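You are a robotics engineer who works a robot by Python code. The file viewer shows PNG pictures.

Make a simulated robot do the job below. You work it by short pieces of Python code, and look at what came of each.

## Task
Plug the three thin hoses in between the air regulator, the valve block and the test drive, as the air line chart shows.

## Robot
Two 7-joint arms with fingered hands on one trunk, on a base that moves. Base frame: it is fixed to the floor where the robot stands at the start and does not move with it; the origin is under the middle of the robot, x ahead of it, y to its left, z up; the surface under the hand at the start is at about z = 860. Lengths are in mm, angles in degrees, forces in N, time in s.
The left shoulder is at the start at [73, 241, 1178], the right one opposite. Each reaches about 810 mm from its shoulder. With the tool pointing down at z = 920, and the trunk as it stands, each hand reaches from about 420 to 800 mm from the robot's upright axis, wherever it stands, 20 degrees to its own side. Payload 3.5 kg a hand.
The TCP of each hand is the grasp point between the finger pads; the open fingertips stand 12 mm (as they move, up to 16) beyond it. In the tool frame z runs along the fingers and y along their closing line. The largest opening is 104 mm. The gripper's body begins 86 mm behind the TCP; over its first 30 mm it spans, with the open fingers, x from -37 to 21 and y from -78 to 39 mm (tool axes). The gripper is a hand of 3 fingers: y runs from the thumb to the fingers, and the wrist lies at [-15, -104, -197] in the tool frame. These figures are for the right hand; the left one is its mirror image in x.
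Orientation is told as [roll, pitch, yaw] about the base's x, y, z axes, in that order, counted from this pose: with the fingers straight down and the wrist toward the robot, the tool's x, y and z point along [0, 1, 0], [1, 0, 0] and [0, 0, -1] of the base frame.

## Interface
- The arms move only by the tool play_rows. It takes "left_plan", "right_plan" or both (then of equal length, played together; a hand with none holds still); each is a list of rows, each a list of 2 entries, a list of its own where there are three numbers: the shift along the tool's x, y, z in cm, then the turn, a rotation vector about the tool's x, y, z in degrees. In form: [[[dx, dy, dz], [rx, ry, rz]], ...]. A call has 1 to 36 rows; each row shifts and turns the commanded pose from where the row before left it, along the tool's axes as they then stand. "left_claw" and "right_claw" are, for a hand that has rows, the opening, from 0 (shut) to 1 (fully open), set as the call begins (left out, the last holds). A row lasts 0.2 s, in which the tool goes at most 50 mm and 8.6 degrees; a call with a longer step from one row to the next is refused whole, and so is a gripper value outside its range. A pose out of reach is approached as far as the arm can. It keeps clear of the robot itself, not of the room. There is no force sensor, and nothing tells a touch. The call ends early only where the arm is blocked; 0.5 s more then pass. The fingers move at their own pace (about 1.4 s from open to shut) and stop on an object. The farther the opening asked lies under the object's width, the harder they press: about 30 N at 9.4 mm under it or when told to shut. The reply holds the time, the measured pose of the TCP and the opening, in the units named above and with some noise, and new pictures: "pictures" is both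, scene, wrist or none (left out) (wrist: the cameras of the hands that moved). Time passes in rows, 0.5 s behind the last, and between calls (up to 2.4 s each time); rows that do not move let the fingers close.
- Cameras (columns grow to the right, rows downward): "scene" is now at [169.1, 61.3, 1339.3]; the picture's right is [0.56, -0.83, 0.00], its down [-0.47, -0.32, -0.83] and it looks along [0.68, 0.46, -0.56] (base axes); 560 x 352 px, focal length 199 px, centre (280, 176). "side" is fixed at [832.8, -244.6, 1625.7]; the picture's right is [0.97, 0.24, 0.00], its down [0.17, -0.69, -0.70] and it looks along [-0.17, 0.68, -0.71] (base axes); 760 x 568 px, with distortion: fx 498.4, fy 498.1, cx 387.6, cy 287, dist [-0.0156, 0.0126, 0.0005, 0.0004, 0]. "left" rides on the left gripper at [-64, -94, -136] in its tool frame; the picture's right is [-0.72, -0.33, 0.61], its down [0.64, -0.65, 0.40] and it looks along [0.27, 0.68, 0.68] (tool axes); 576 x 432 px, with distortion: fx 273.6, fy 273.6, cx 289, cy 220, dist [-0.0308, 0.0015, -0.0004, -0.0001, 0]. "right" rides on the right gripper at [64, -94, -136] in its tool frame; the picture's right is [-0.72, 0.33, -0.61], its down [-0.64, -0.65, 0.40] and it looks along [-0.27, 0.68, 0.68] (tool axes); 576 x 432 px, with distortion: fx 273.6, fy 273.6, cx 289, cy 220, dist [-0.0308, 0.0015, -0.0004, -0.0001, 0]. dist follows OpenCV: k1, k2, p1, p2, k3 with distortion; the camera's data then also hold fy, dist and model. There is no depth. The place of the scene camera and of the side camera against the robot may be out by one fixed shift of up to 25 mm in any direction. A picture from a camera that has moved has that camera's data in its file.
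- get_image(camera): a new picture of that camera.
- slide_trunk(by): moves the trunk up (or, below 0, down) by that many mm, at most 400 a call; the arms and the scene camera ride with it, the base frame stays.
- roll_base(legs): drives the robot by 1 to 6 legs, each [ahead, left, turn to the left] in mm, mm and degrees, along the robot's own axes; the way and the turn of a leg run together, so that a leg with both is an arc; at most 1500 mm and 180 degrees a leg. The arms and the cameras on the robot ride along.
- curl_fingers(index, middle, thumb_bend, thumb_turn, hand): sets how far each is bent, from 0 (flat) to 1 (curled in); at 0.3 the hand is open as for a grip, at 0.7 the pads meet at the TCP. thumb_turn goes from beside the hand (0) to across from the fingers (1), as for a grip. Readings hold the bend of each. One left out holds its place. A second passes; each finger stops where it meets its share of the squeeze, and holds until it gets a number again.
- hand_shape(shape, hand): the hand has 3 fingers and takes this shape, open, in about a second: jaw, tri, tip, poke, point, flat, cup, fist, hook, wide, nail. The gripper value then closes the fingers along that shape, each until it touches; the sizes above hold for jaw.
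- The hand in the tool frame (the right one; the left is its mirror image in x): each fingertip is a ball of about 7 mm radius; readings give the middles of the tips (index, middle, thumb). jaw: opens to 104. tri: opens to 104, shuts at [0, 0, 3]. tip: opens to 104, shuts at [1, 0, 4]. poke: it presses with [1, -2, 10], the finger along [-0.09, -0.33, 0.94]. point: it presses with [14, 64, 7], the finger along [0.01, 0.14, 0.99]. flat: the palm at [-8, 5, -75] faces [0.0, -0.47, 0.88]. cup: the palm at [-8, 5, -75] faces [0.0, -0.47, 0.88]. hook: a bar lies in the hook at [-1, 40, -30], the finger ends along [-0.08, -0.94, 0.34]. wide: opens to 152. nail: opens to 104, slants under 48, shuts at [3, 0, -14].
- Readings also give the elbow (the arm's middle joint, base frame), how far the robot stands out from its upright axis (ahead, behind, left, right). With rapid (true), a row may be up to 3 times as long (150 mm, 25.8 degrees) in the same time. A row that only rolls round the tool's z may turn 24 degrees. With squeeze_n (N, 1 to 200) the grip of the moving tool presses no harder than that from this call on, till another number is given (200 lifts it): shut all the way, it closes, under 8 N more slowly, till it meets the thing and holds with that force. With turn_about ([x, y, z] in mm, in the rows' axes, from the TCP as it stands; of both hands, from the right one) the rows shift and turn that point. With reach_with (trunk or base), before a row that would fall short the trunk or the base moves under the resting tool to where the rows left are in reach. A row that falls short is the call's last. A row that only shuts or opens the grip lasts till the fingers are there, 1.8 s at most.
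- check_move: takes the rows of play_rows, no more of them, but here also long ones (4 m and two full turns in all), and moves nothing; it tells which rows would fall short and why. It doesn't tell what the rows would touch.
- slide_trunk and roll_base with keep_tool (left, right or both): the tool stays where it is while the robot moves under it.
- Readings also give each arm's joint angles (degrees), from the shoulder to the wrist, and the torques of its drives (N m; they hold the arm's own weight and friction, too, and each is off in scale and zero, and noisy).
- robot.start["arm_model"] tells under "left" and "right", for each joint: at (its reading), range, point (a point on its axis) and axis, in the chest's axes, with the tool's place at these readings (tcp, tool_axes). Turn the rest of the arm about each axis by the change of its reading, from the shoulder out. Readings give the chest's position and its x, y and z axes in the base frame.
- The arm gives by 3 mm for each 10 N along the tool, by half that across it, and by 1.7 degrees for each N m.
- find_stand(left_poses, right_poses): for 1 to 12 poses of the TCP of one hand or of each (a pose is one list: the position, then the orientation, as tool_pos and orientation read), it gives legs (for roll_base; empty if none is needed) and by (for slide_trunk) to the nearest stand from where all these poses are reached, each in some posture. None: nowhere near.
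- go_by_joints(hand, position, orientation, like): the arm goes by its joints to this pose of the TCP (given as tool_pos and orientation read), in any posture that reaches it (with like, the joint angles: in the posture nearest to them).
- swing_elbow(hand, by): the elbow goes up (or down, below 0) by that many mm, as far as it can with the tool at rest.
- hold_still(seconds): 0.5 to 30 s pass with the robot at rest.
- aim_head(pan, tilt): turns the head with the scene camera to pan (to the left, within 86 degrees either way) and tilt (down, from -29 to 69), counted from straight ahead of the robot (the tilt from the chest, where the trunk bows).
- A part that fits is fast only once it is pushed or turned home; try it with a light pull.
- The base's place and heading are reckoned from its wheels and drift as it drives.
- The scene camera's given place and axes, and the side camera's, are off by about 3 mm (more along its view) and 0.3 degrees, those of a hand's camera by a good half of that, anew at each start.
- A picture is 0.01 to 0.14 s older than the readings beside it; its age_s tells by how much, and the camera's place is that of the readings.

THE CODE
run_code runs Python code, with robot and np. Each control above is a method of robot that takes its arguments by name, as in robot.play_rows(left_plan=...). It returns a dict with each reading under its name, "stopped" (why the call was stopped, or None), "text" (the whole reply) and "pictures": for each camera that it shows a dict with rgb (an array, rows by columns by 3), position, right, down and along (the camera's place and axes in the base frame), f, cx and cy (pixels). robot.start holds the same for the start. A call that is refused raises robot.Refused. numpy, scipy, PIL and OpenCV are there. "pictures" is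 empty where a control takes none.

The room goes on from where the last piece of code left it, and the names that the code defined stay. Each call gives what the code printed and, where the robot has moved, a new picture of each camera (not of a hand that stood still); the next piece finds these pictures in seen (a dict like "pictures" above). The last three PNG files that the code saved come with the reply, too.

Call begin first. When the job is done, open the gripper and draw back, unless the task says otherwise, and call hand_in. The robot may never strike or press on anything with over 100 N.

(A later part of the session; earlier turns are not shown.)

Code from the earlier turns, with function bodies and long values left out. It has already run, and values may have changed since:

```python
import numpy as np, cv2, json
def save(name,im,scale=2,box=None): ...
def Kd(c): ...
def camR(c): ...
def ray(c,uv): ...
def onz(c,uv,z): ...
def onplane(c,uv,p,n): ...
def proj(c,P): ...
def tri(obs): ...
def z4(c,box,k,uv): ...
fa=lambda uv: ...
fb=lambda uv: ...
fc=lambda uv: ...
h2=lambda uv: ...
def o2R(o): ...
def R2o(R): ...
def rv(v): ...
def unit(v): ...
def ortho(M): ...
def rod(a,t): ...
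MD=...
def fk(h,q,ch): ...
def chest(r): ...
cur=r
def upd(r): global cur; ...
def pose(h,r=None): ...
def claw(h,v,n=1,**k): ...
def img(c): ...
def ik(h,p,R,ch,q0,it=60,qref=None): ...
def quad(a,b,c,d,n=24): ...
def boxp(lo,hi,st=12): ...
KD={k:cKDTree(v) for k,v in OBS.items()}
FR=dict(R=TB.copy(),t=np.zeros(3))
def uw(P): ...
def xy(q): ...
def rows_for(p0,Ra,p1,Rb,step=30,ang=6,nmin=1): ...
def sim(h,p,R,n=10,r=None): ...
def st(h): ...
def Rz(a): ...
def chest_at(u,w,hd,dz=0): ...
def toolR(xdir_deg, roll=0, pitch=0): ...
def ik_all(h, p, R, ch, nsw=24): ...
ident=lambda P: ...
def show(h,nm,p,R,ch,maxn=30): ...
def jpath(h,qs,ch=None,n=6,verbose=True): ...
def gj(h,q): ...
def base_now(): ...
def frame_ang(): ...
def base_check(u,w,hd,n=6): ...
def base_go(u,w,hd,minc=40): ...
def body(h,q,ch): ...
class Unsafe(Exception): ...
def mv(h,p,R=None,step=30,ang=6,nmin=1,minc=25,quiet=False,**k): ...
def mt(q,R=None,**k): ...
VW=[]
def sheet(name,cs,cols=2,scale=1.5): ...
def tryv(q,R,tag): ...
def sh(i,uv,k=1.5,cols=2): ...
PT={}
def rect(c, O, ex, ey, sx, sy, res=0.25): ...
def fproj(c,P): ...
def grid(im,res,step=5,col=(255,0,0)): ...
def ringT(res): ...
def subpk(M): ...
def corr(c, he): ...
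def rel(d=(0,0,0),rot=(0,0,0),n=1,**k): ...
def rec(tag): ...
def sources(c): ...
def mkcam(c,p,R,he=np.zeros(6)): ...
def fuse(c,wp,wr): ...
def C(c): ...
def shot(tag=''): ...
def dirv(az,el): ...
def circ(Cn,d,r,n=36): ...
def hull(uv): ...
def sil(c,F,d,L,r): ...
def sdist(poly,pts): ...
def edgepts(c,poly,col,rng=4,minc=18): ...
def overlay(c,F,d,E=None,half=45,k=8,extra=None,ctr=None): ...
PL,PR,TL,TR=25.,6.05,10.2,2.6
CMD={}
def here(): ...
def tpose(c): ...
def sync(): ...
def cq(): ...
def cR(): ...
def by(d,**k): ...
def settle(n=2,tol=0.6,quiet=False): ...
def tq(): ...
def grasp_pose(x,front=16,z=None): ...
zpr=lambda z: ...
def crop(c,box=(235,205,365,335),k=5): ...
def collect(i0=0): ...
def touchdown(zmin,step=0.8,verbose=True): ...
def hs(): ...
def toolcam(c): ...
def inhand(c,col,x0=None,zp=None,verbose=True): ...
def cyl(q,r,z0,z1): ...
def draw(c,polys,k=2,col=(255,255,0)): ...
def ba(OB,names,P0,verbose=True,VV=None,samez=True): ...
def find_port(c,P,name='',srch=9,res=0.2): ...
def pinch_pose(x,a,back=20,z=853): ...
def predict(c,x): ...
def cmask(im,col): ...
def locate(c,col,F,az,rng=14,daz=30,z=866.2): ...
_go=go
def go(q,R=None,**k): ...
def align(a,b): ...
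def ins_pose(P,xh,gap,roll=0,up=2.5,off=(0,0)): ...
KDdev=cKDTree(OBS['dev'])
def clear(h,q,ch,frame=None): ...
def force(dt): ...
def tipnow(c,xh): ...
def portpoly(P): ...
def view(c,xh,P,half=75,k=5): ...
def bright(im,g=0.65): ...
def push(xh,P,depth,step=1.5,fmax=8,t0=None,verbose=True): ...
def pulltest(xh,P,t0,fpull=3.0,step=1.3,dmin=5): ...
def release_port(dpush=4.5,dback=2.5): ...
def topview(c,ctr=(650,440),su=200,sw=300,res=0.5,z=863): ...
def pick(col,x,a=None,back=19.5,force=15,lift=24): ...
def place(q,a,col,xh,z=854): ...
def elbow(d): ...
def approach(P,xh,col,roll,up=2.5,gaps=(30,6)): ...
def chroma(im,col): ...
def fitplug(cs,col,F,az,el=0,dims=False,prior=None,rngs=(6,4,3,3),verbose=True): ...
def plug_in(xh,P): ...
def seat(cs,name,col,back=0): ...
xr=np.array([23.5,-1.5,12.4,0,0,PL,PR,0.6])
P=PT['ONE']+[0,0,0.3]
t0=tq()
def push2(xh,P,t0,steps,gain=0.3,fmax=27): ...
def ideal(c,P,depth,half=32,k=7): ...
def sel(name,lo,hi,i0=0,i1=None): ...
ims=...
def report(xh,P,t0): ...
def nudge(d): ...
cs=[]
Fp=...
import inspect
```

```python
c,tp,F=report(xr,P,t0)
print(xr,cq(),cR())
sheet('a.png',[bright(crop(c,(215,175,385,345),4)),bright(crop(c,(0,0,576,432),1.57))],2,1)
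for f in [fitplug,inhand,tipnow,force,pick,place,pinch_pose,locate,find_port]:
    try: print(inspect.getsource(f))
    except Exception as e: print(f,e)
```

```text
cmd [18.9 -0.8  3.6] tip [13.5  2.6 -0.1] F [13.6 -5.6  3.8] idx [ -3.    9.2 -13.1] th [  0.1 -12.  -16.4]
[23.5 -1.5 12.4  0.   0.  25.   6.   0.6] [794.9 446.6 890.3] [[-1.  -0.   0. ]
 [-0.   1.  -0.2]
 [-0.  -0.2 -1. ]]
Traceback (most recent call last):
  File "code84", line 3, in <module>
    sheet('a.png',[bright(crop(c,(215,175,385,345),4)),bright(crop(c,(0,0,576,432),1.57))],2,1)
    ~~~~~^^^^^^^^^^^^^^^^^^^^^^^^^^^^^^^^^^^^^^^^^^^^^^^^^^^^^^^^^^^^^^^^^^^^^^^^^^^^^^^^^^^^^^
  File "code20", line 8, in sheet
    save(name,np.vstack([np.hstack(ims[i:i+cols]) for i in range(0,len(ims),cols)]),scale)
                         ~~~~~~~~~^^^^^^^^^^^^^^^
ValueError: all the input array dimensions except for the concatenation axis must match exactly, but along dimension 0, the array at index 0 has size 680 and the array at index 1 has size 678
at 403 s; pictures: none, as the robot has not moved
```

```python
save('a.png',bright(crop(c,(215,175,385,345),5)))
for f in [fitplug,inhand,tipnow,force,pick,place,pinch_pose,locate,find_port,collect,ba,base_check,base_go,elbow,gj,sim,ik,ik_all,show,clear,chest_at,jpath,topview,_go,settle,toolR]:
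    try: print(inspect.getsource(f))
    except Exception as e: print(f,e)
```

```text
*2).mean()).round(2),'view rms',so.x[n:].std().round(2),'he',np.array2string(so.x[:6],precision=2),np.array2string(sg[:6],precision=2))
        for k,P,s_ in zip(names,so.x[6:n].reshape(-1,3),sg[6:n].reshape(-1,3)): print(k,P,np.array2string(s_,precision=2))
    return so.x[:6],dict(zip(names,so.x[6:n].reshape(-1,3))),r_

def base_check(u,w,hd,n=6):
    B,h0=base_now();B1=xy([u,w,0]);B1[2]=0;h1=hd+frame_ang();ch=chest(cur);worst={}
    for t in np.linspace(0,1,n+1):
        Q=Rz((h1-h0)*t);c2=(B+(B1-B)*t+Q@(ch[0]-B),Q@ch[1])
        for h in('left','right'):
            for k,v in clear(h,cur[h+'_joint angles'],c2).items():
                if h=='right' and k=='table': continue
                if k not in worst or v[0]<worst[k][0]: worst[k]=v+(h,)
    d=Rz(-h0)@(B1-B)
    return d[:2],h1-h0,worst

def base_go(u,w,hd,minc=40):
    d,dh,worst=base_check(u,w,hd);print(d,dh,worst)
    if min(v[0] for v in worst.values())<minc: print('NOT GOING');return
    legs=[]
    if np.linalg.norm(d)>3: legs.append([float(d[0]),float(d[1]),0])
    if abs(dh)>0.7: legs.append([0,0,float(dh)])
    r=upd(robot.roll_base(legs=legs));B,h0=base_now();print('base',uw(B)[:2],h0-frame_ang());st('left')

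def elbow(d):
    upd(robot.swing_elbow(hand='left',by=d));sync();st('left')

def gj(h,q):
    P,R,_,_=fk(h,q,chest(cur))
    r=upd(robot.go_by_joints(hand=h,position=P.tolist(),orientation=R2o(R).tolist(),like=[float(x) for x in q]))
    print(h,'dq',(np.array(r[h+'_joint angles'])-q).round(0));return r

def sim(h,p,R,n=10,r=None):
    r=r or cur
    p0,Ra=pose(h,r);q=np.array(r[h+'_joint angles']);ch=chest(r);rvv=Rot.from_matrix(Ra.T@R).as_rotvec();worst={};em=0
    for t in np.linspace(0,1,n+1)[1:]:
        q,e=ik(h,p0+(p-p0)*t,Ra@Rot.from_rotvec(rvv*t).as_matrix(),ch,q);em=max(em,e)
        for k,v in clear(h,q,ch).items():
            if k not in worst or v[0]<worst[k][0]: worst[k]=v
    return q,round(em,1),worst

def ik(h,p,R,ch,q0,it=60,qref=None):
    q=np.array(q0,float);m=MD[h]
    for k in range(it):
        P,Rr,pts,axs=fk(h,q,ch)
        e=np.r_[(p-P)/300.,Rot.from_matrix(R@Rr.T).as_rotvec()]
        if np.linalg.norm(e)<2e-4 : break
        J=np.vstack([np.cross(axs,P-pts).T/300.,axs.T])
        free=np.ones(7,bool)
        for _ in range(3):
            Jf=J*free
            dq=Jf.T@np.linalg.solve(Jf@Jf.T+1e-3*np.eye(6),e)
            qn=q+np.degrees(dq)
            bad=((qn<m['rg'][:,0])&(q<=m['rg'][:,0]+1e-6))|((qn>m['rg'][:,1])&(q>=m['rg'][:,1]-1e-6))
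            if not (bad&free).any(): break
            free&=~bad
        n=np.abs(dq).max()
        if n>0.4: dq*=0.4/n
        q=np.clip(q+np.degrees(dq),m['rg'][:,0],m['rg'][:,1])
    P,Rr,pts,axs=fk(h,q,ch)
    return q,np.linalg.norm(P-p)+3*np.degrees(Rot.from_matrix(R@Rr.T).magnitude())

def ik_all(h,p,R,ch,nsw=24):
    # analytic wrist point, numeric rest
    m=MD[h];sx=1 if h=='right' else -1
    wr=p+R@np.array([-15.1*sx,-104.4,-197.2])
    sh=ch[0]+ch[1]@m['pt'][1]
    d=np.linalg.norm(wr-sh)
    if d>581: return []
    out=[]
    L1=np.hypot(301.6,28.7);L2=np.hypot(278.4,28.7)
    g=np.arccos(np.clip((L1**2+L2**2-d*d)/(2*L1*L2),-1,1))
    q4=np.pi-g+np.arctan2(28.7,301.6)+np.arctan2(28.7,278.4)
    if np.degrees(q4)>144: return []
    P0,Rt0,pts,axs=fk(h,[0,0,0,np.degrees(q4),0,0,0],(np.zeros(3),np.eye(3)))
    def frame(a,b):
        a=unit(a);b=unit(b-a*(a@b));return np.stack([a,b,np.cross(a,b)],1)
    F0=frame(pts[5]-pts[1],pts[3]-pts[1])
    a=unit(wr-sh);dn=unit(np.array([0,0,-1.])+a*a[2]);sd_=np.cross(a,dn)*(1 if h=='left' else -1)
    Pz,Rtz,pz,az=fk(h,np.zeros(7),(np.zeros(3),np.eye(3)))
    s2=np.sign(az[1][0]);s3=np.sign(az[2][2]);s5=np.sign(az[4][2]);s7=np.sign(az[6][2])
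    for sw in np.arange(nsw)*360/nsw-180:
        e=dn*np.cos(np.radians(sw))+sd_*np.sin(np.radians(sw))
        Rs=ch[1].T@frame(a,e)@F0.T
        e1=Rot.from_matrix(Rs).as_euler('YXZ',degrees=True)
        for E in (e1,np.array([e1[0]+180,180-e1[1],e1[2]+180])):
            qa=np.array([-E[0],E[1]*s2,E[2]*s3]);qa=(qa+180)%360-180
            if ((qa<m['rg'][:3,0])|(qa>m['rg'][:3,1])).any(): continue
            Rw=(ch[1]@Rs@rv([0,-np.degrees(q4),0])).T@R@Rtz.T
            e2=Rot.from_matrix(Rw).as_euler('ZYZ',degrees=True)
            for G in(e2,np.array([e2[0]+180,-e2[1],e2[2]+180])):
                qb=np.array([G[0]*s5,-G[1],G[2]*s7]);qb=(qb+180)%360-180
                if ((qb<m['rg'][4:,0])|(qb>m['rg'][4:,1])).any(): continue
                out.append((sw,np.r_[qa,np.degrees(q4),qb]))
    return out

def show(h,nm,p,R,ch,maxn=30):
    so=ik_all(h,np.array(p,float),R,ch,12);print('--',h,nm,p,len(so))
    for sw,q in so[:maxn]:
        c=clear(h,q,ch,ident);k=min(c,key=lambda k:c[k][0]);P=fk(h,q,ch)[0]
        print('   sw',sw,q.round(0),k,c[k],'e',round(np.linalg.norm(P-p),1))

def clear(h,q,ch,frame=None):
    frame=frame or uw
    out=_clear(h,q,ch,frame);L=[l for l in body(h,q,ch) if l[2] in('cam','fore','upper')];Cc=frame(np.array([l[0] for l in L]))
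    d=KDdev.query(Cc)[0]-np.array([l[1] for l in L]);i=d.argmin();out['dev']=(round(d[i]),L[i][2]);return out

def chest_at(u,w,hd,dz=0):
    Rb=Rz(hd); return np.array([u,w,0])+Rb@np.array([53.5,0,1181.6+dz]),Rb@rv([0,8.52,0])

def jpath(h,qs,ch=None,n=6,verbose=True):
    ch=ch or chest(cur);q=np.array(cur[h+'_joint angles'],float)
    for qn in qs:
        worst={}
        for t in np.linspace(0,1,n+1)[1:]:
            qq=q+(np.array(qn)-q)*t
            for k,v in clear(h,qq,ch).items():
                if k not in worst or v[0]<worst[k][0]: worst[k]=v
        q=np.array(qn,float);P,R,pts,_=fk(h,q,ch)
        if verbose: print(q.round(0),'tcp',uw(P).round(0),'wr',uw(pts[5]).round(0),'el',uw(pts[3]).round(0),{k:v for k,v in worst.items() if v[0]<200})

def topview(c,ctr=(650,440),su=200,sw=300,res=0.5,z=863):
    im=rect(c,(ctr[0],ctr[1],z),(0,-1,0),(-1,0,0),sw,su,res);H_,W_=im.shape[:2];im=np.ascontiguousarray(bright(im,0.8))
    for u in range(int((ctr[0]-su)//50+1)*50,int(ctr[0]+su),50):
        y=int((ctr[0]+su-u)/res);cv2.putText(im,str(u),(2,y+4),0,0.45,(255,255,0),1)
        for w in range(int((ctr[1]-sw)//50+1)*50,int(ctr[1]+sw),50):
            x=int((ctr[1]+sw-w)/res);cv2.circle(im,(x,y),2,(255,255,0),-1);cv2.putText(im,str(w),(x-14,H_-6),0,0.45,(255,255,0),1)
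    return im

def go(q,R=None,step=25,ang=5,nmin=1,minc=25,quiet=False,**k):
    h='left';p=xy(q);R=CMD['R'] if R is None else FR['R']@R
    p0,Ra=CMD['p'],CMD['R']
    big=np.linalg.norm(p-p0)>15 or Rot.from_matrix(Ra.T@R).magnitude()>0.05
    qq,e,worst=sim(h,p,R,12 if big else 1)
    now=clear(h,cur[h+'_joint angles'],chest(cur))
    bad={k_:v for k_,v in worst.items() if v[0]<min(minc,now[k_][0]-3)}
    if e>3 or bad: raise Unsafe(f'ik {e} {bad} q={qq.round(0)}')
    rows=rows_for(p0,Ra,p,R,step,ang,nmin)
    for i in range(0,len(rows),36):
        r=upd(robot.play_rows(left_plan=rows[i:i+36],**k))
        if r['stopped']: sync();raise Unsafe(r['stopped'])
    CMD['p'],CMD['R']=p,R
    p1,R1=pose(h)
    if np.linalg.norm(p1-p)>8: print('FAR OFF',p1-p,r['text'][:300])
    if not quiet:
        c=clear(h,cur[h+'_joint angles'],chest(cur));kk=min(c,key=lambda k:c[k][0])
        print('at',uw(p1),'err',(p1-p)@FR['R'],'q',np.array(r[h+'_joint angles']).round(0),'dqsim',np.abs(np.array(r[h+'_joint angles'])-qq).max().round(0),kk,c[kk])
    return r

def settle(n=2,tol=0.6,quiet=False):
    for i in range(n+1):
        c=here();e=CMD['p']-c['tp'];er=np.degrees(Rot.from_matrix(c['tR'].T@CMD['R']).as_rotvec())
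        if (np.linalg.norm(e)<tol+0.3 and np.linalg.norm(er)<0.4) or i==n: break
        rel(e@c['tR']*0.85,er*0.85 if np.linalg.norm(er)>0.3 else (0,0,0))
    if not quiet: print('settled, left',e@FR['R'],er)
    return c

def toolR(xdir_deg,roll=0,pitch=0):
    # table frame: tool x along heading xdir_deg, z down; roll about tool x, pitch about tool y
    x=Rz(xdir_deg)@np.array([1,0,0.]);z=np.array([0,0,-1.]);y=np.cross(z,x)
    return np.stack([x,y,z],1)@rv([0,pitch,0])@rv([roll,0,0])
at 403 s; pictures: a.png
```

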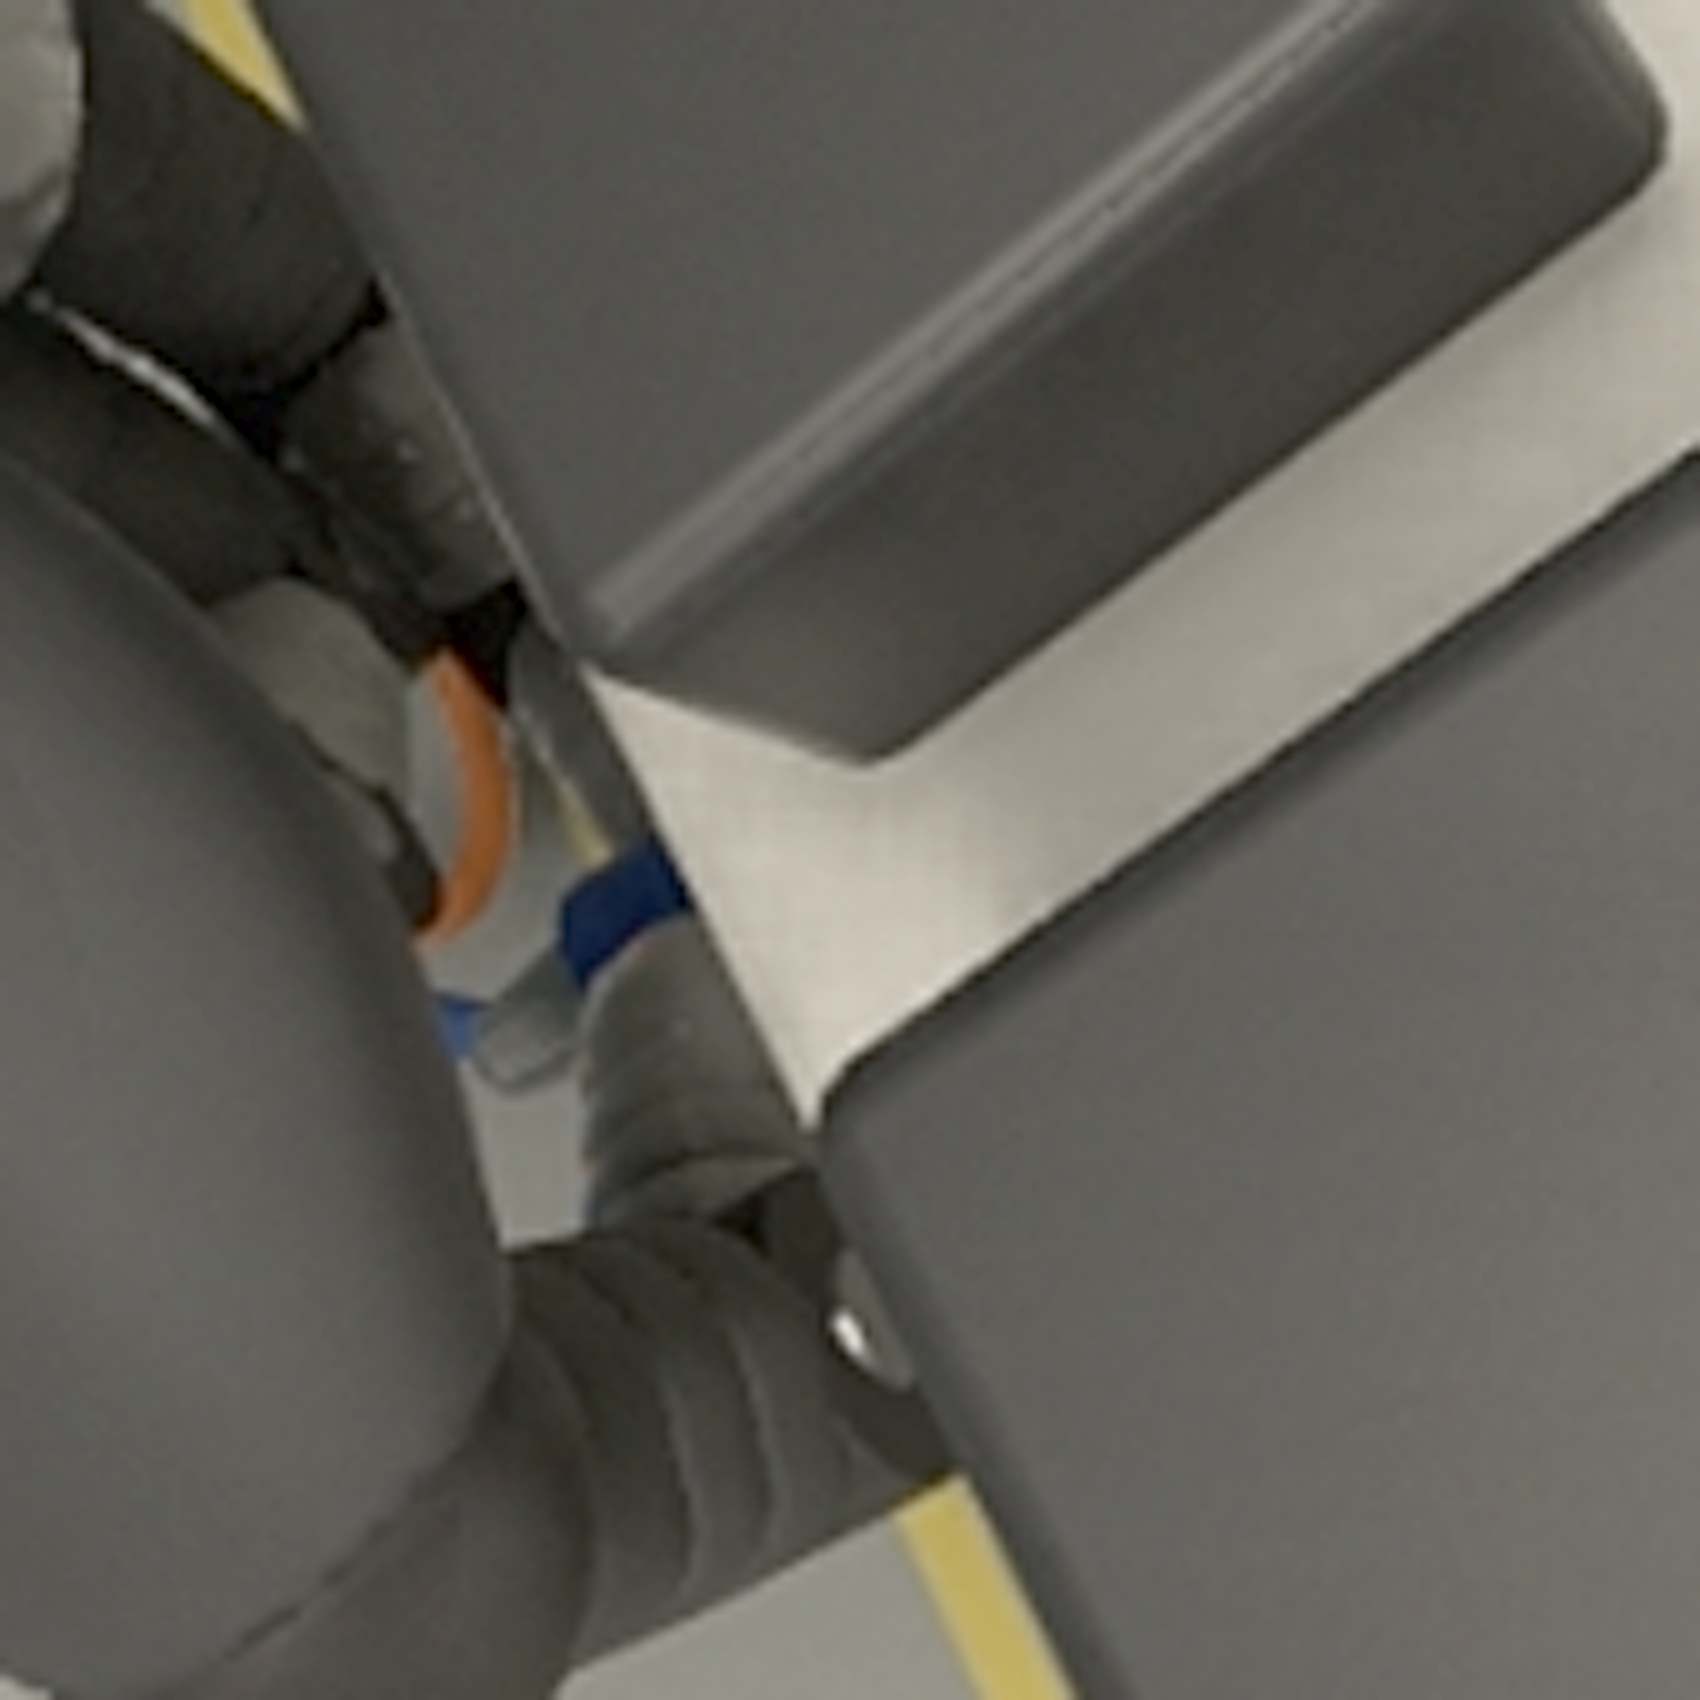

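```python
nudge((1.3,0.8,-0.8));report(xr,P,t0)
nudge((-2,0.7,-0.7));report(xr,P,t0)
nudge((-2,0.5,-0.7));report(xr,P,t0)
c=pulltest(xr,P,t0,3.0)
save('a.png',bright(crop(c,(235,195,365,325),3)))
```

```text
cmd [20.2 -0.   2.8] tip [14.   2.6  0.6] F [15.7 -4.3  1.4] idx [ -3.    9.2 -13.1] th [  0.1 -12.  -16.4]
cmd [18.2  0.7  2.1] tip [13.7  2.5  0.9] F [12.1 -3.   2.5] idx [ -3.    9.2 -13.1] th [  0.1 -12.  -16.4]
cmd [16.2  1.2  1.4] tip [13.5  2.7  0.2] F [ 7.1 -1.9  1.1] idx [ -3.1   7.7 -12. ] th [  0.1 -12.  -16.4]
cmd 14.9 tip [13.3  2.7 -0.1] F [ 5.1 -1.4  1.8]
cmd 13.6 tip [13.4  2.6 -0.3] F [ 2.6 -1.7  2.9]
cmd 12.3 tip [12.4  2.5  0.1] F [-3.7 -3.2  4.1]
at 407 s; pictures: scene, side, a.png
```

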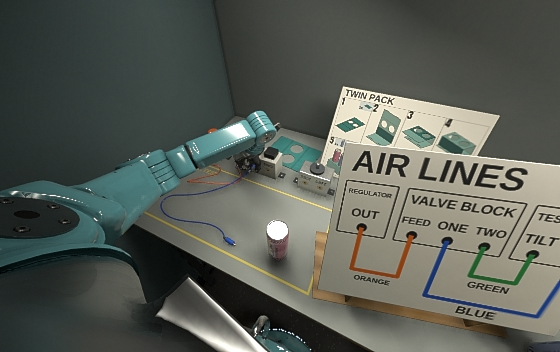

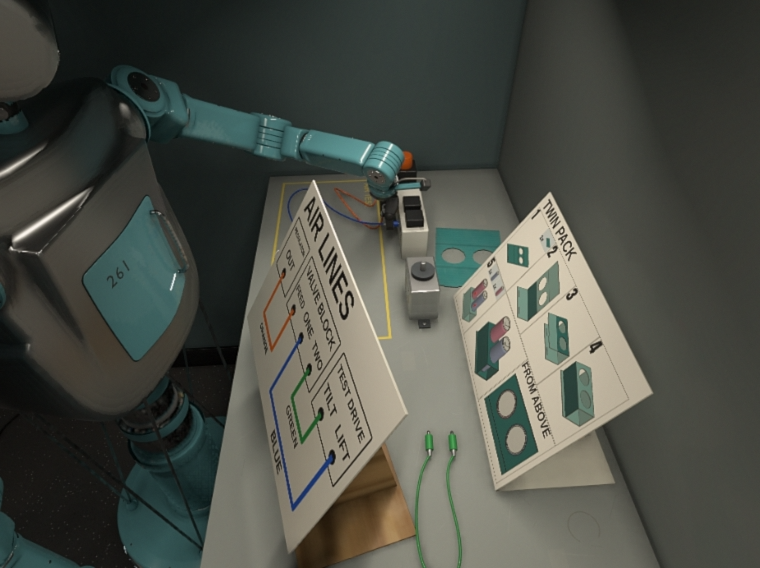

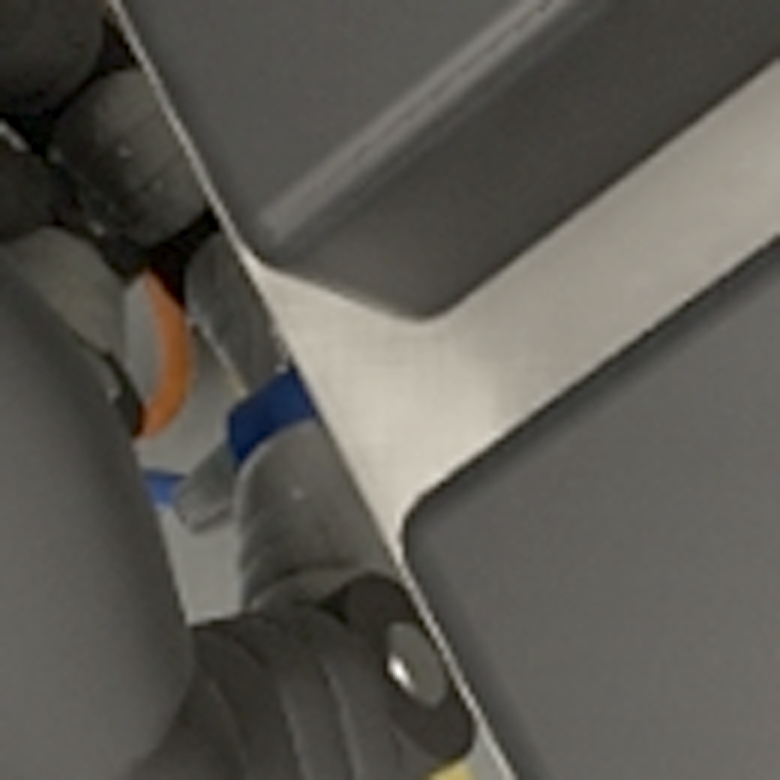

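```python
release_port(4.5,3.0)
go((735,430,930),toolR(140,5),step=15);c1=here()
go((745,470,935),toolR(125,5),step=15);c2=here()
ims=seat([c1,c2],'ONE','blue');ims+=seat([c1,c2],'FEED','orange')
sheet('a.png',ims,2,0.8)
save('b.png',np.hstack([c1['rgb'],c2['rgb']]),1.5)
```

```text
w 27.7 [[-1.6, 19.3, -13.7], [8.9, -3.3, -47.6], [-1.5, -21.8, -15.3]] [0.71, 0.93, 0.5, 1.0]
at [733.6 431.3 928. ] err [-1.4  1.3 -2. ] q [ 41.  63. -50. 116.  35. -98. 103.] dqsim 2.0 wall (76, 'upper')
at [743.5 470.8 934.1] err [-1.5  0.8 -0.9] q [ 38.  74. -49. 115.  39. -80.  87.] dqsim 1.0 wall (47, 'upper')
ONE blue front-port [ 0.5  0.3 -0.1] az,el [-4.1  2.7] [94, 99]
FEED orange front-port [0.8 0.3 0.1] az,el [-1.   0.3] [81, 86]
at 415 s; pictures: scene, left, side, a.png, b.png
```

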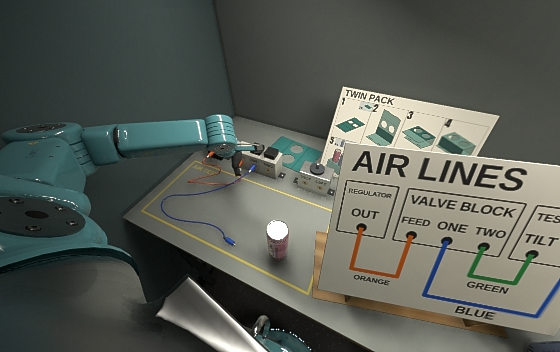

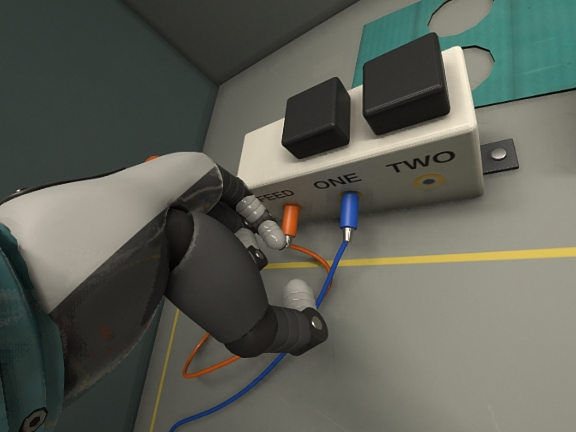

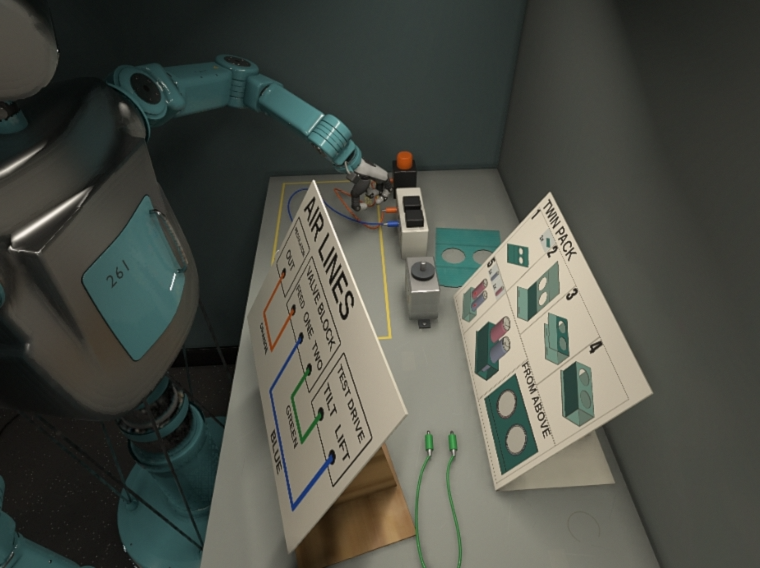

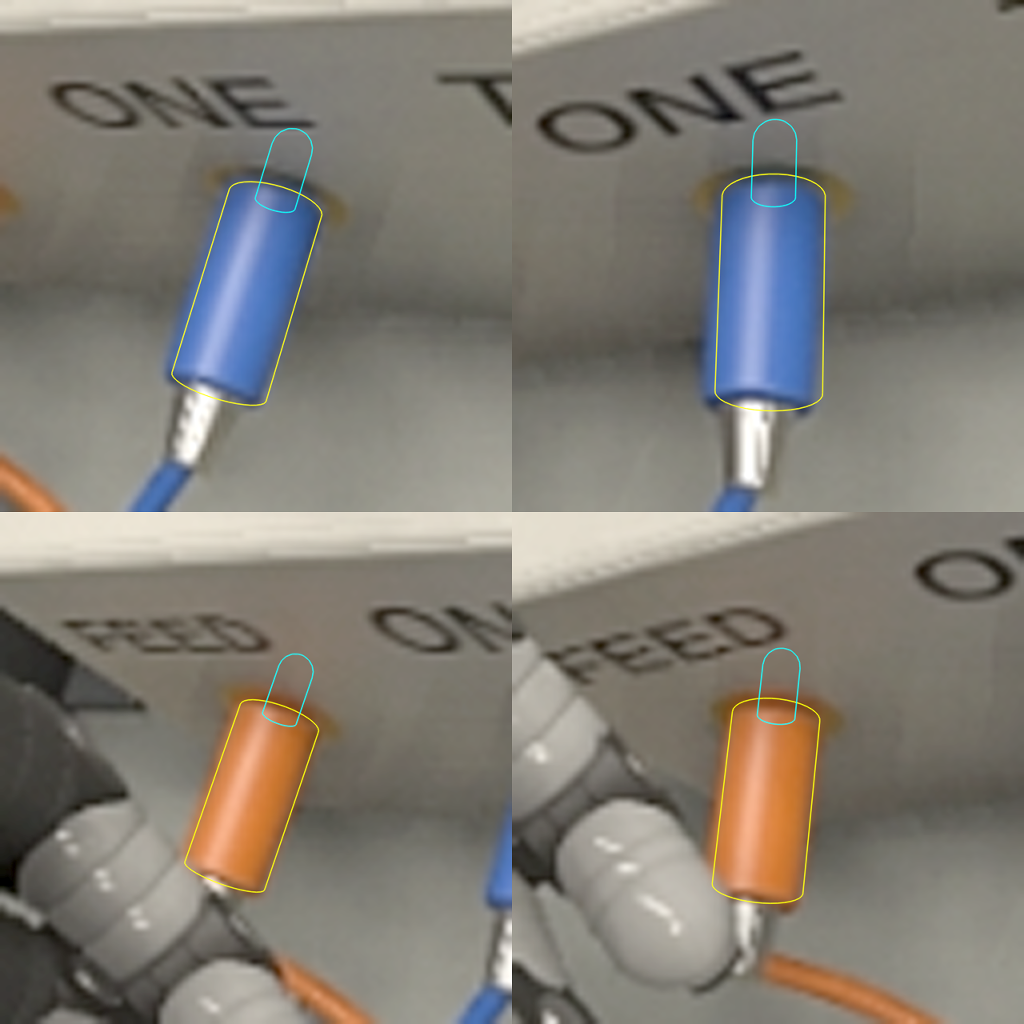

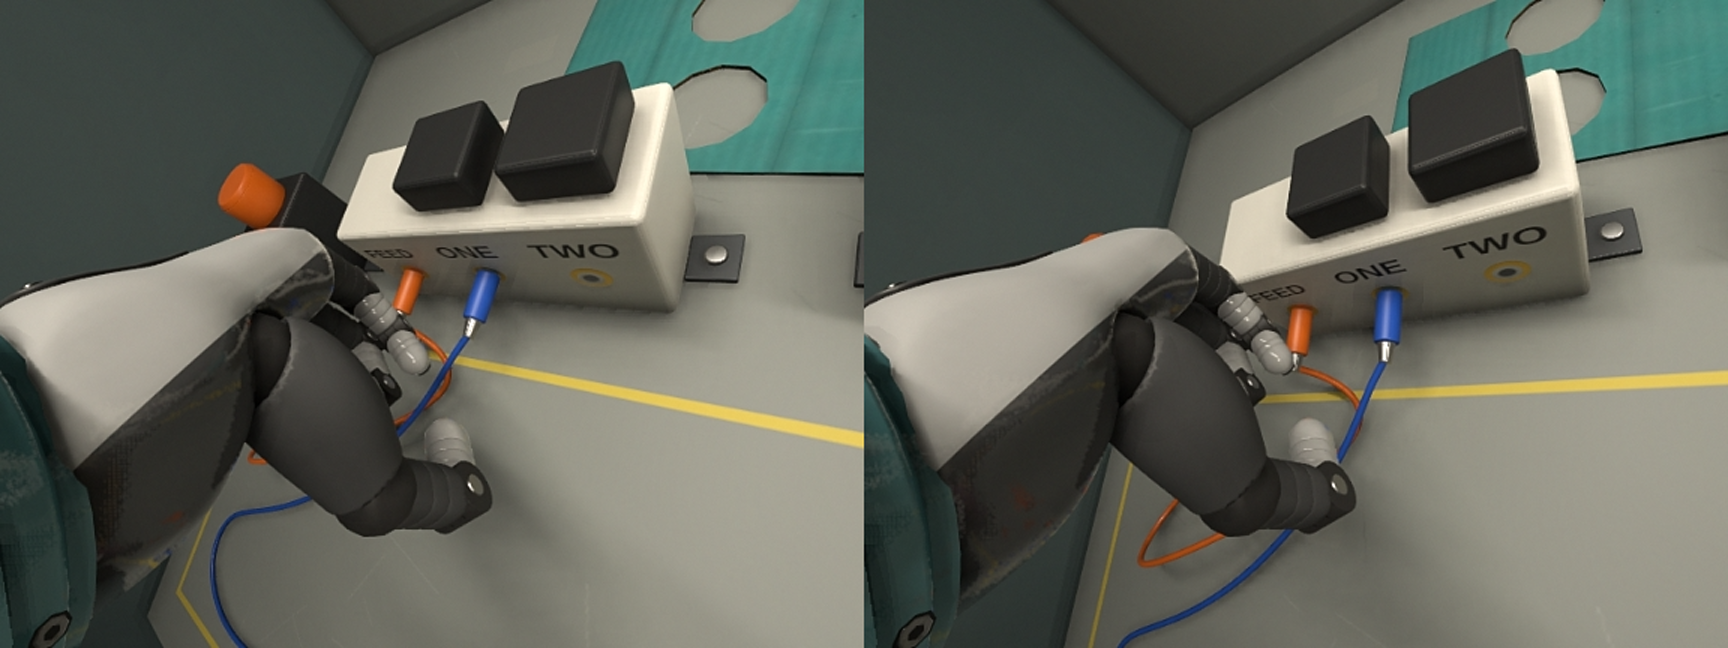

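```python
elbow(-70)
```

```text
left uwz [744.5 470.5 934.3] o [-0.1  5.3 52.9] q [ 17.1  61.5 -18.7 115.1  31.9 -89.3  74.8] w 27.6 elb [ 438.7  596.  1117.5]
    {'chart': (210, 'cam'), 'poster': (276, 'fing'), 'can': (154, 'cam'), 'can2': (649, 'cam'), 'wall': (66, 'upper'), 'table': (123, 'hand'), 'dev': (117, 'cam')}
at 416 s; pictures: scene, side
```

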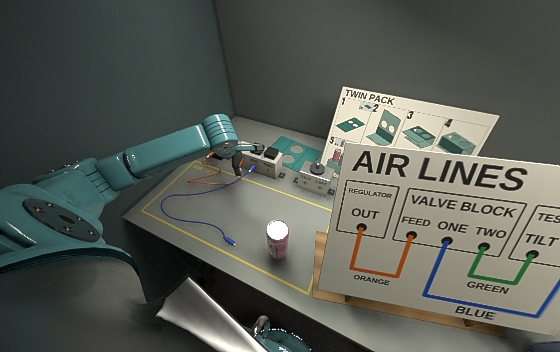

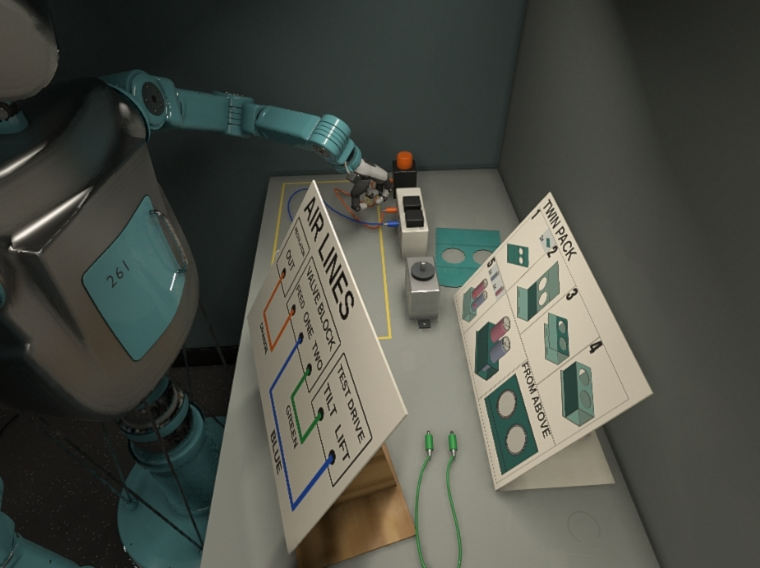

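```python
import time
print({k:(t.data.min(0).round(0),t.data.max(0).round(0)) for k,t in KD.items()})
print(cur['text'][:1500])
G1=np.array([815,-107,853.]);G2=np.array([853,-113,853.])
t_=time.time();res=[]
for (u,w,hd) in [(241,126,-10),(250,126,-30),(250,200,-30),(250,200,-45),(250,280,-45),(250,280,-60),(250,200,-60),(250,350,-60)]:
  for dz in (0,80):
    ch=chest_at(u,w,hd,dz)
    for xd in (90,70,50,30,-50,-70,-90):
      for pt in (0,20,35):
        R=toolR(xd,0,-pt if xd>0 else pt)
        best=None
        for sw,q in ik_all('left',G1,R,ch,12):
            c_=clear('left',q,ch,ident);c_.pop('table');m=min(v[0] for v in c_.values())
            lim=np.minimum(q-MD['left']['rg'][:,0],MD['left']['rg'][:,1]-q).min()
            if lim>8 and(best is None or m>best[0]): best=(m,min(c_,key=lambda k:c_[k][0]),sw,q.round(0))
        if best: res.append((best[0],(u,w,hd,dz),xd,pt,best[1:]))
print(time.time()-t_, -toolR(90,0,-20)[:,2])
res.sort(key=lambda r:-r[0])
for xd in (90,70,50,30,-50,-70,-90):
    for pt in (0,20,35):
        for r in [r for r in res if r[2]==xd and r[3]==pt][:2]: print(r)
```

```text
{'chart': (array([ 498., -277.,  866.]), array([ 780.,  170., 1208.])), 'poster': (array([ 910., -180.,  860.]), array([1063.,  244., 1115.])), 'can': (array([546., 223., 860.]), array([598., 275., 980.])), 'can2': (array([ 566., -351.,  860.]), array([ 618., -299.,  976.]))}
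clock: 416.2
left_tool_pos: [566.2, 674.6, 934.3]
left_orientation: [-0.1, 5.3, 52.9]
left_gripper_width: 27.6
left_shape: nail
left_bend: [0.71, 0.93, 0.5, 1.0]
left_fingertips: [[-2.1, 21.4, -13.2], [9.3, -3.8, -47.5], [-1.5, -21.8, -15.3]]
left_joint angles: [17.1, 61.5, -18.7, 115.1, 31.9, -89.3, 74.8]
left_joint torques: [7.29, 6.99, 4.99, 1.94, -0.57, 0.05, 0.08]
left_elbow: [236.7, 701.2, 1117.5]
right_tool_pos: [373.2, -145.4, 496.4]
right_orientation: [-24.4, 24.5, 85.2]
right_gripper_width: 103.6
right_shape: jaw
right_bend: [0.3, 0.3, 0.3, 0.97]
right_fingertips: [[6.1, 57.6, 3.3], [-11.3, 58.8, 4.0], [0.0, -59.5, 2.2]]
right_joint angles: [-10.3, 22.1, -28.9, 39.2, -32.8, 11.1, -20.2]
right_joint torques: [-0.71, 3.45, 0.42, 1.95, -0.13, 0.31, -0.05]
right_elbow: [239.5, -148.1, 979.4]
trunk travel left (down, up): [-356.0, 399.0]
robot x, y, heading: [192.0, 193.9, 7.3]
stands out: [484.0, 240.0, 578.0, 423.0]
chest position: [224.9, 195.3, 1261.4]
chest axes: [[0.9879, 0.1287, -0.087], [-0.1292, 0.9916, 0.0], [0.0862, 0.0112, 0.9962]]
head pan, tilt: [35.0, 48.0]
7.529303073883057 [0.  0.3 0.9]
(14, (250, 200, -45, 0), 90, 0, ('chart', np.float64(60.0), array([ 67.,  19., -63.,  76.,  20., -97.,  89.])))
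(14, (250, 280, -60, 0), 90, 0, ('chart', np.float64(60.0), array([ 65.,  28., -57.,  74.,  20., -98.,  92.])))
(37, (250, 126, -30, 0), 90, 20, ('chart', np.float64(90.0), array([ 83.,  25., -97.,  90.,  33., -70., 118.])))
(37, (250, 200, -30, 0), 90, 20, ('chart', np.float64(90.0), array([ 85.,  10., -97.,  71.,  37., -66., 114.])))
(41, (250, 126, -30, 0), 90, 35, ('chart', np.float64(90.0), array([ 79.,  32., -97.,  96.,  20., -59., 132.])))
(41, (250, 126, -30, 80), 90, 35, ('chart', np.float64(90.0), array([ 71.,  27., -99.,  85.,  11., -51., 137.])))
(31, (250, 200, -45, 0), 70, 0, ('chart', np.float64(60.0), array([ 64.,  25., -61.,  84.,  22., -87.,  72.])))
(31, (250, 280, -45, 0), 70, 0, ('chart', np.float64(60.0), array([ 72.,   9., -65.,  58.,  23., -78.,  70.])))
(47, (250, 126, -30, 0), 70, 20, ('chart', np.float64(90.0), array([ 83.,  30., -95.,  90.,  38., -53.,  95.])))
(47, (250, 200, -30, 0), 70, 20, ('chart', np.float64(90.0), array([ 84.,  16., -96.,  72.,  43., -51.,  92.])))
(51, (250, 126, -30, 80), 70, 35, ('chart', np.float64(90.0), array([ 70.,  31., -95.,  79.,  23., -28., 109.])))
(51, (250, 200, -30, 0), 70, 35, ('chart', np.float64(120.0), array([  98.,   16., -126.,   76.,   33.,  -24.,  134.])))
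(40, (250, 126, -30, 0), 50, 0, ('chart', np.float64(90.0), array([ 85.,  24., -95.,  84.,  45., -58.,  64.])))
(40, (250, 200, -30, 0), 50, 0, ('chart', np.float64(90.0), array([ 86.,   9., -95.,  64.,  50., -55.,  59.])))
(50, (250, 126, -30, 0), 50, 20, ('chart', np.float64(90.0), array([ 82.,  32., -93.,  84.,  58., -39.,  61.])))
(50, (250, 126, -30, 80), 50, 20, ('chart', np.float64(60.0), array([ 55.,  24., -61.,  73.,  46., -44.,  39.])))
(41, (250, 126, -30, 0), 50, 35, ('poster', np.float64(120.0), array([  99.,   30., -126.,   79.,  102.,   -6.,   45.])))
(41, (250, 126, -30, 80), 50, 35, ('poster', np.float64(90.0), array([ 70.,  30., -91.,  66.,  89., -18.,  29.])))
(40, (250, 126, -30, 0), 30, 0, ('chart', np.float64(90.0), array([ 85.,  27., -94.,  81.,  58., -46.,  36.])))
(40, (250, 126, -30, 80), 30, 0, ('chart', np.float64(60.0), array([ 59.,  20., -64.,  71.,  42., -51.,  17.])))
(49, (250, 126, -30, 0), 30, 20, ('poster', np.float64(90.0), array([ 83.,  30., -91.,  71.,  93., -37.,  12.])))
(49, (250, 200, -30, 0), 30, 20, ('poster', np.float64(90.0), array([ 84.,  14., -93.,  50., 101., -37.,   4.])))
(33, (250, 126, -30, 0), 30, 35, ('poster', np.float64(120.0), array([  95.,   24., -123.,   59.,  -12.,   31.,  146.])))
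(33, (250, 200, -30, 0), 30, 35, ('poster', np.float64(90.0), array([ 81.,  10., -92.,  33., 132., -44., -20.])))
(7, (250, 200, -60, 0), -50, 0, ('chart', np.float64(60.0), array([ 60.,  44., -41.,  61.,  93., -84., -77.])))
(5, (250, 280, -60, 0), -50, 0, ('chart', np.float64(60.0), array([ 78.,  26., -54.,  25.,  95., -82., -90.])))
(33, (250, 126, -30, 0), -50, 20, ('chart', np.float64(60.0), array([ 70.,  19., -59.,  57.,  93., -69., -93.])))
(33, (250, 200, -45, 0), -50, 20, ('chart', np.float64(90.0), array([ 82.,  37., -88.,  65., 116., -50., -89.])))
(22, (250, 126, -30, 0), -50, 35, ('chart', np.float64(60.0), array([ 62.,  27., -57.,  74.,  89., -55., -96.])))
(22, (250, 126, -30, 80), -50, 35, ('chart', np.float64(60.0), array([  58.,   22.,  -59.,   61.,   93.,  -50., -110.])))
(-20, (250, 200, -60, 0), -70, 0, ('chart', np.float64(60.0), array([  69.,   37.,  -48.,   44.,   94.,  -96., -100.])))
(38, (250, 280, -60, 0), -70, 20, ('chart', np.float64(90.0), array([  81.,   40.,  -84.,   48.,  126.,  -66., -113.])))
(30, (250, 200, -45, 0), -70, 20, ('chart', np.float64(60.0), array([  72.,   24.,  -55.,   44.,   98.,  -80., -113.])))
(33, (250, 126, -30, 0), -70, 35, ('chart', np.float64(90.0), array([  82.,   24.,  -91.,   53.,  133.,  -60., -133.])))
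(33, (250, 200, -45, 0), -70, 35, ('chart', np.float64(90.0), array([  79.,   39.,  -87.,   62.,  130.,  -53., -125.])))
(0, (250, 200, -60, 0), -90, 20, ('chart', np.float64(60.0), array([  62.,   43.,  -42.,   54.,   98.,  -94., -125.])))
(-33, (250, 200, -60, 80), -90, 20, ('chart', np.float64(60.0), array([  61.,   35.,  -44.,   37.,   95.,  -89., -138.])))
(2, (250, 200, -45, 0), -90, 35, ('poster', np.float64(30.0), array([  69.,   15.,  -25.,   31.,   77.,  -96., -146.])))
(2, (250, 280, -60, 0), -90, 35, ('poster', np.float64(0.0), array([  63.,   17.,   12.,   38.,   49., -103., -146.])))
at 416 s; pictures: none, as the robot has not moved
```

```python
go((730,450,990),toolR(110,5),step=20)
go((730,390,1000),toolR(60,0,-10),step=20,ang=6)
ca=here()
go((760,340,1010),toolR(15,0,-10),step=20,ang=6)
cb=here()
save('a.png',np.vstack([bright(ca['rgb'],0.8),bright(cb['rgb'],0.8)]),1.7)
```

```text
at [728.6 450.8 990.4] err [-1.4  0.8  0.4] q [ 16.  70. -13. 124.  43. -87.  65.] dqsim 0.0 wall (45, 'upper')
at [728.3 389.8 999.7] err [-1.7 -0.2 -0.3] q [ 11.  74.  -8. 115.  79. -56.   9.] dqsim 1.0 wall (34, 'upper')
at [ 759.1  340.2 1008.9] err [-0.9  0.2 -1.1] q [ 47.  51. -27.  87.  93. -89. -42.] dqsim 1.0 wall (116, 'upper')
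at 422 s; pictures: scene, left, side, a.png
```

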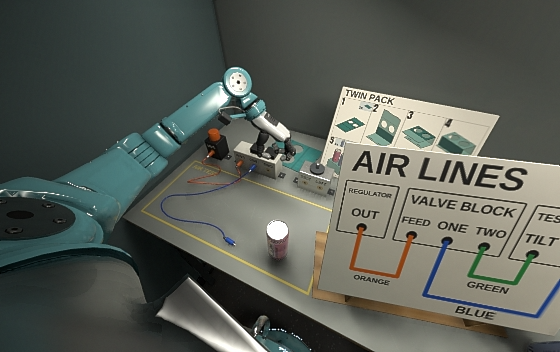

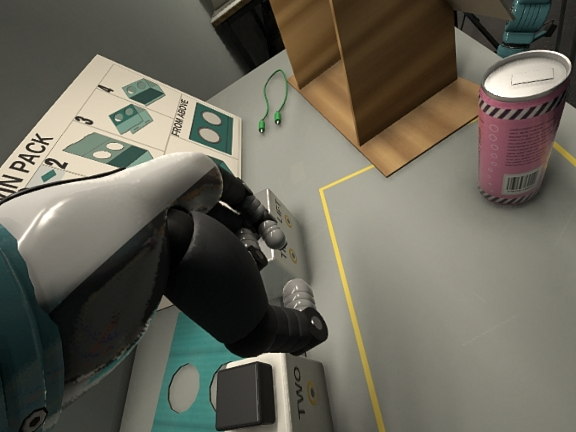

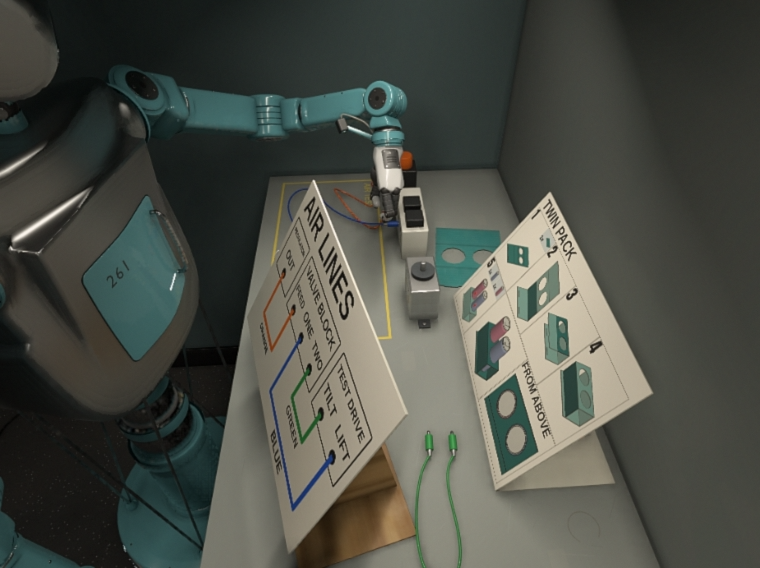

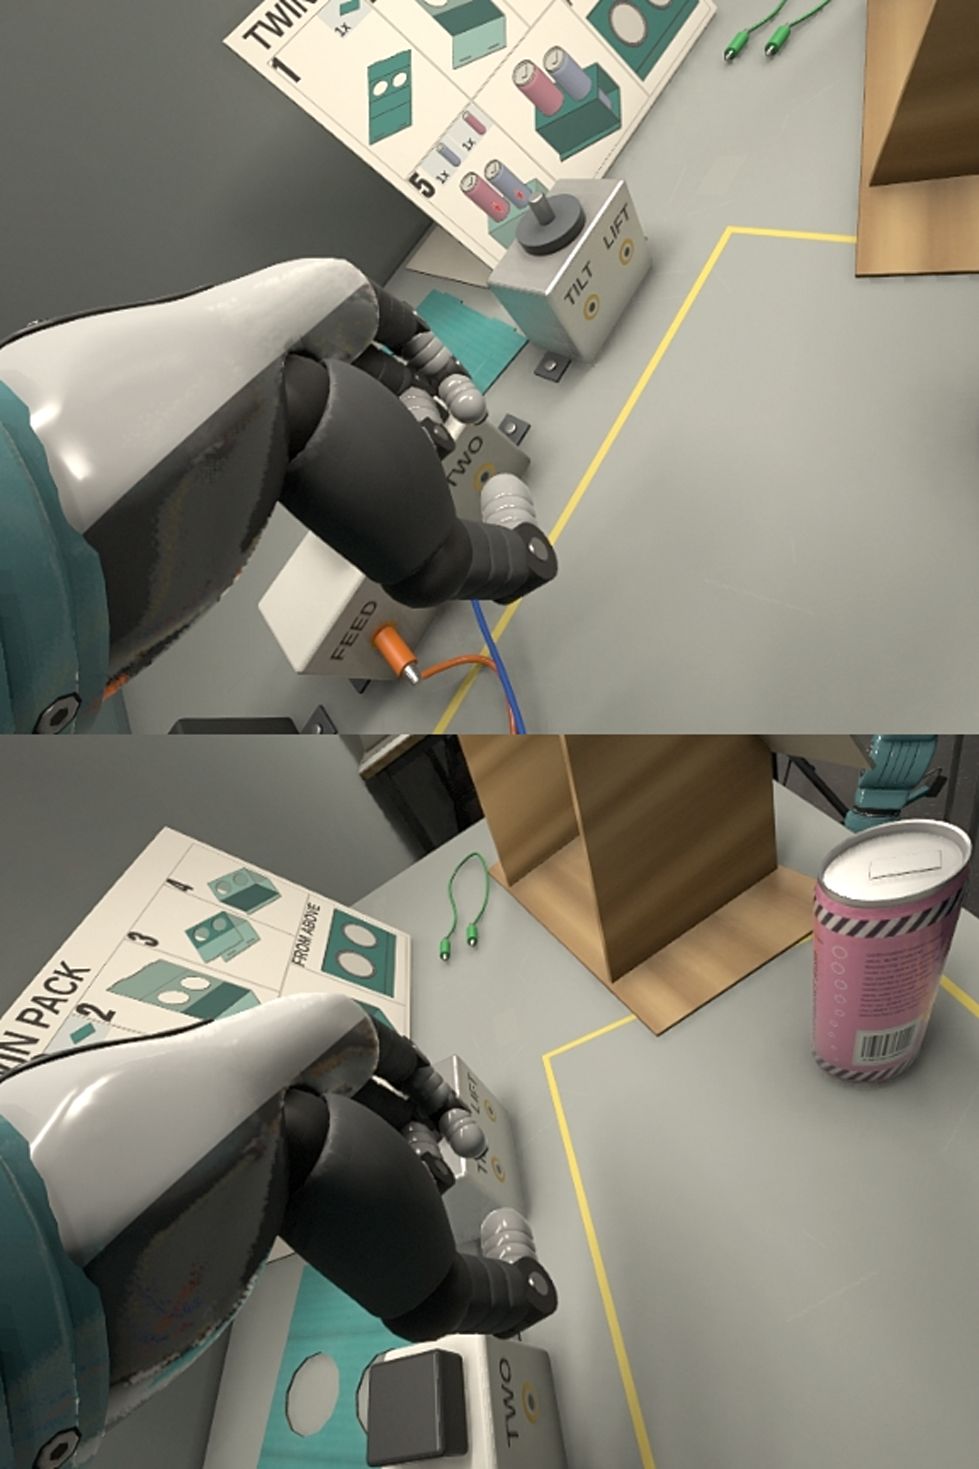

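```python
def ovl(c,k=2):
    im=cv2.resize(bright(c['rgb'],0.8),None,fx=k,fy=k,interpolation=cv2.INTER_CUBIC).copy()
    for nm,t,col in [(n,KD[n],(255,0,0)) for n in KD]+[('dev',KDdev,(0,0,255))]:
        X=xy(t.data);ok=((X-c['position'])@c['along'])>60
        for uv in fproj(c,X[ok]):
            if 0<uv[0]<576 and 0<uv[1]<432: cv2.circle(im,(int(uv[0]*k),int(uv[1]*k)),1,col,-1)
    return im
save('a.png',np.vstack([ovl(ca),ovl(cb)]))
```

```text
at 422 s; pictures: none, as the robot has not moved
```

```python
save('a.png',ovl(cb),1)
save('b.png',ovl(ca),1)
```

```text
at 422 s; pictures: a.png, b.png
```

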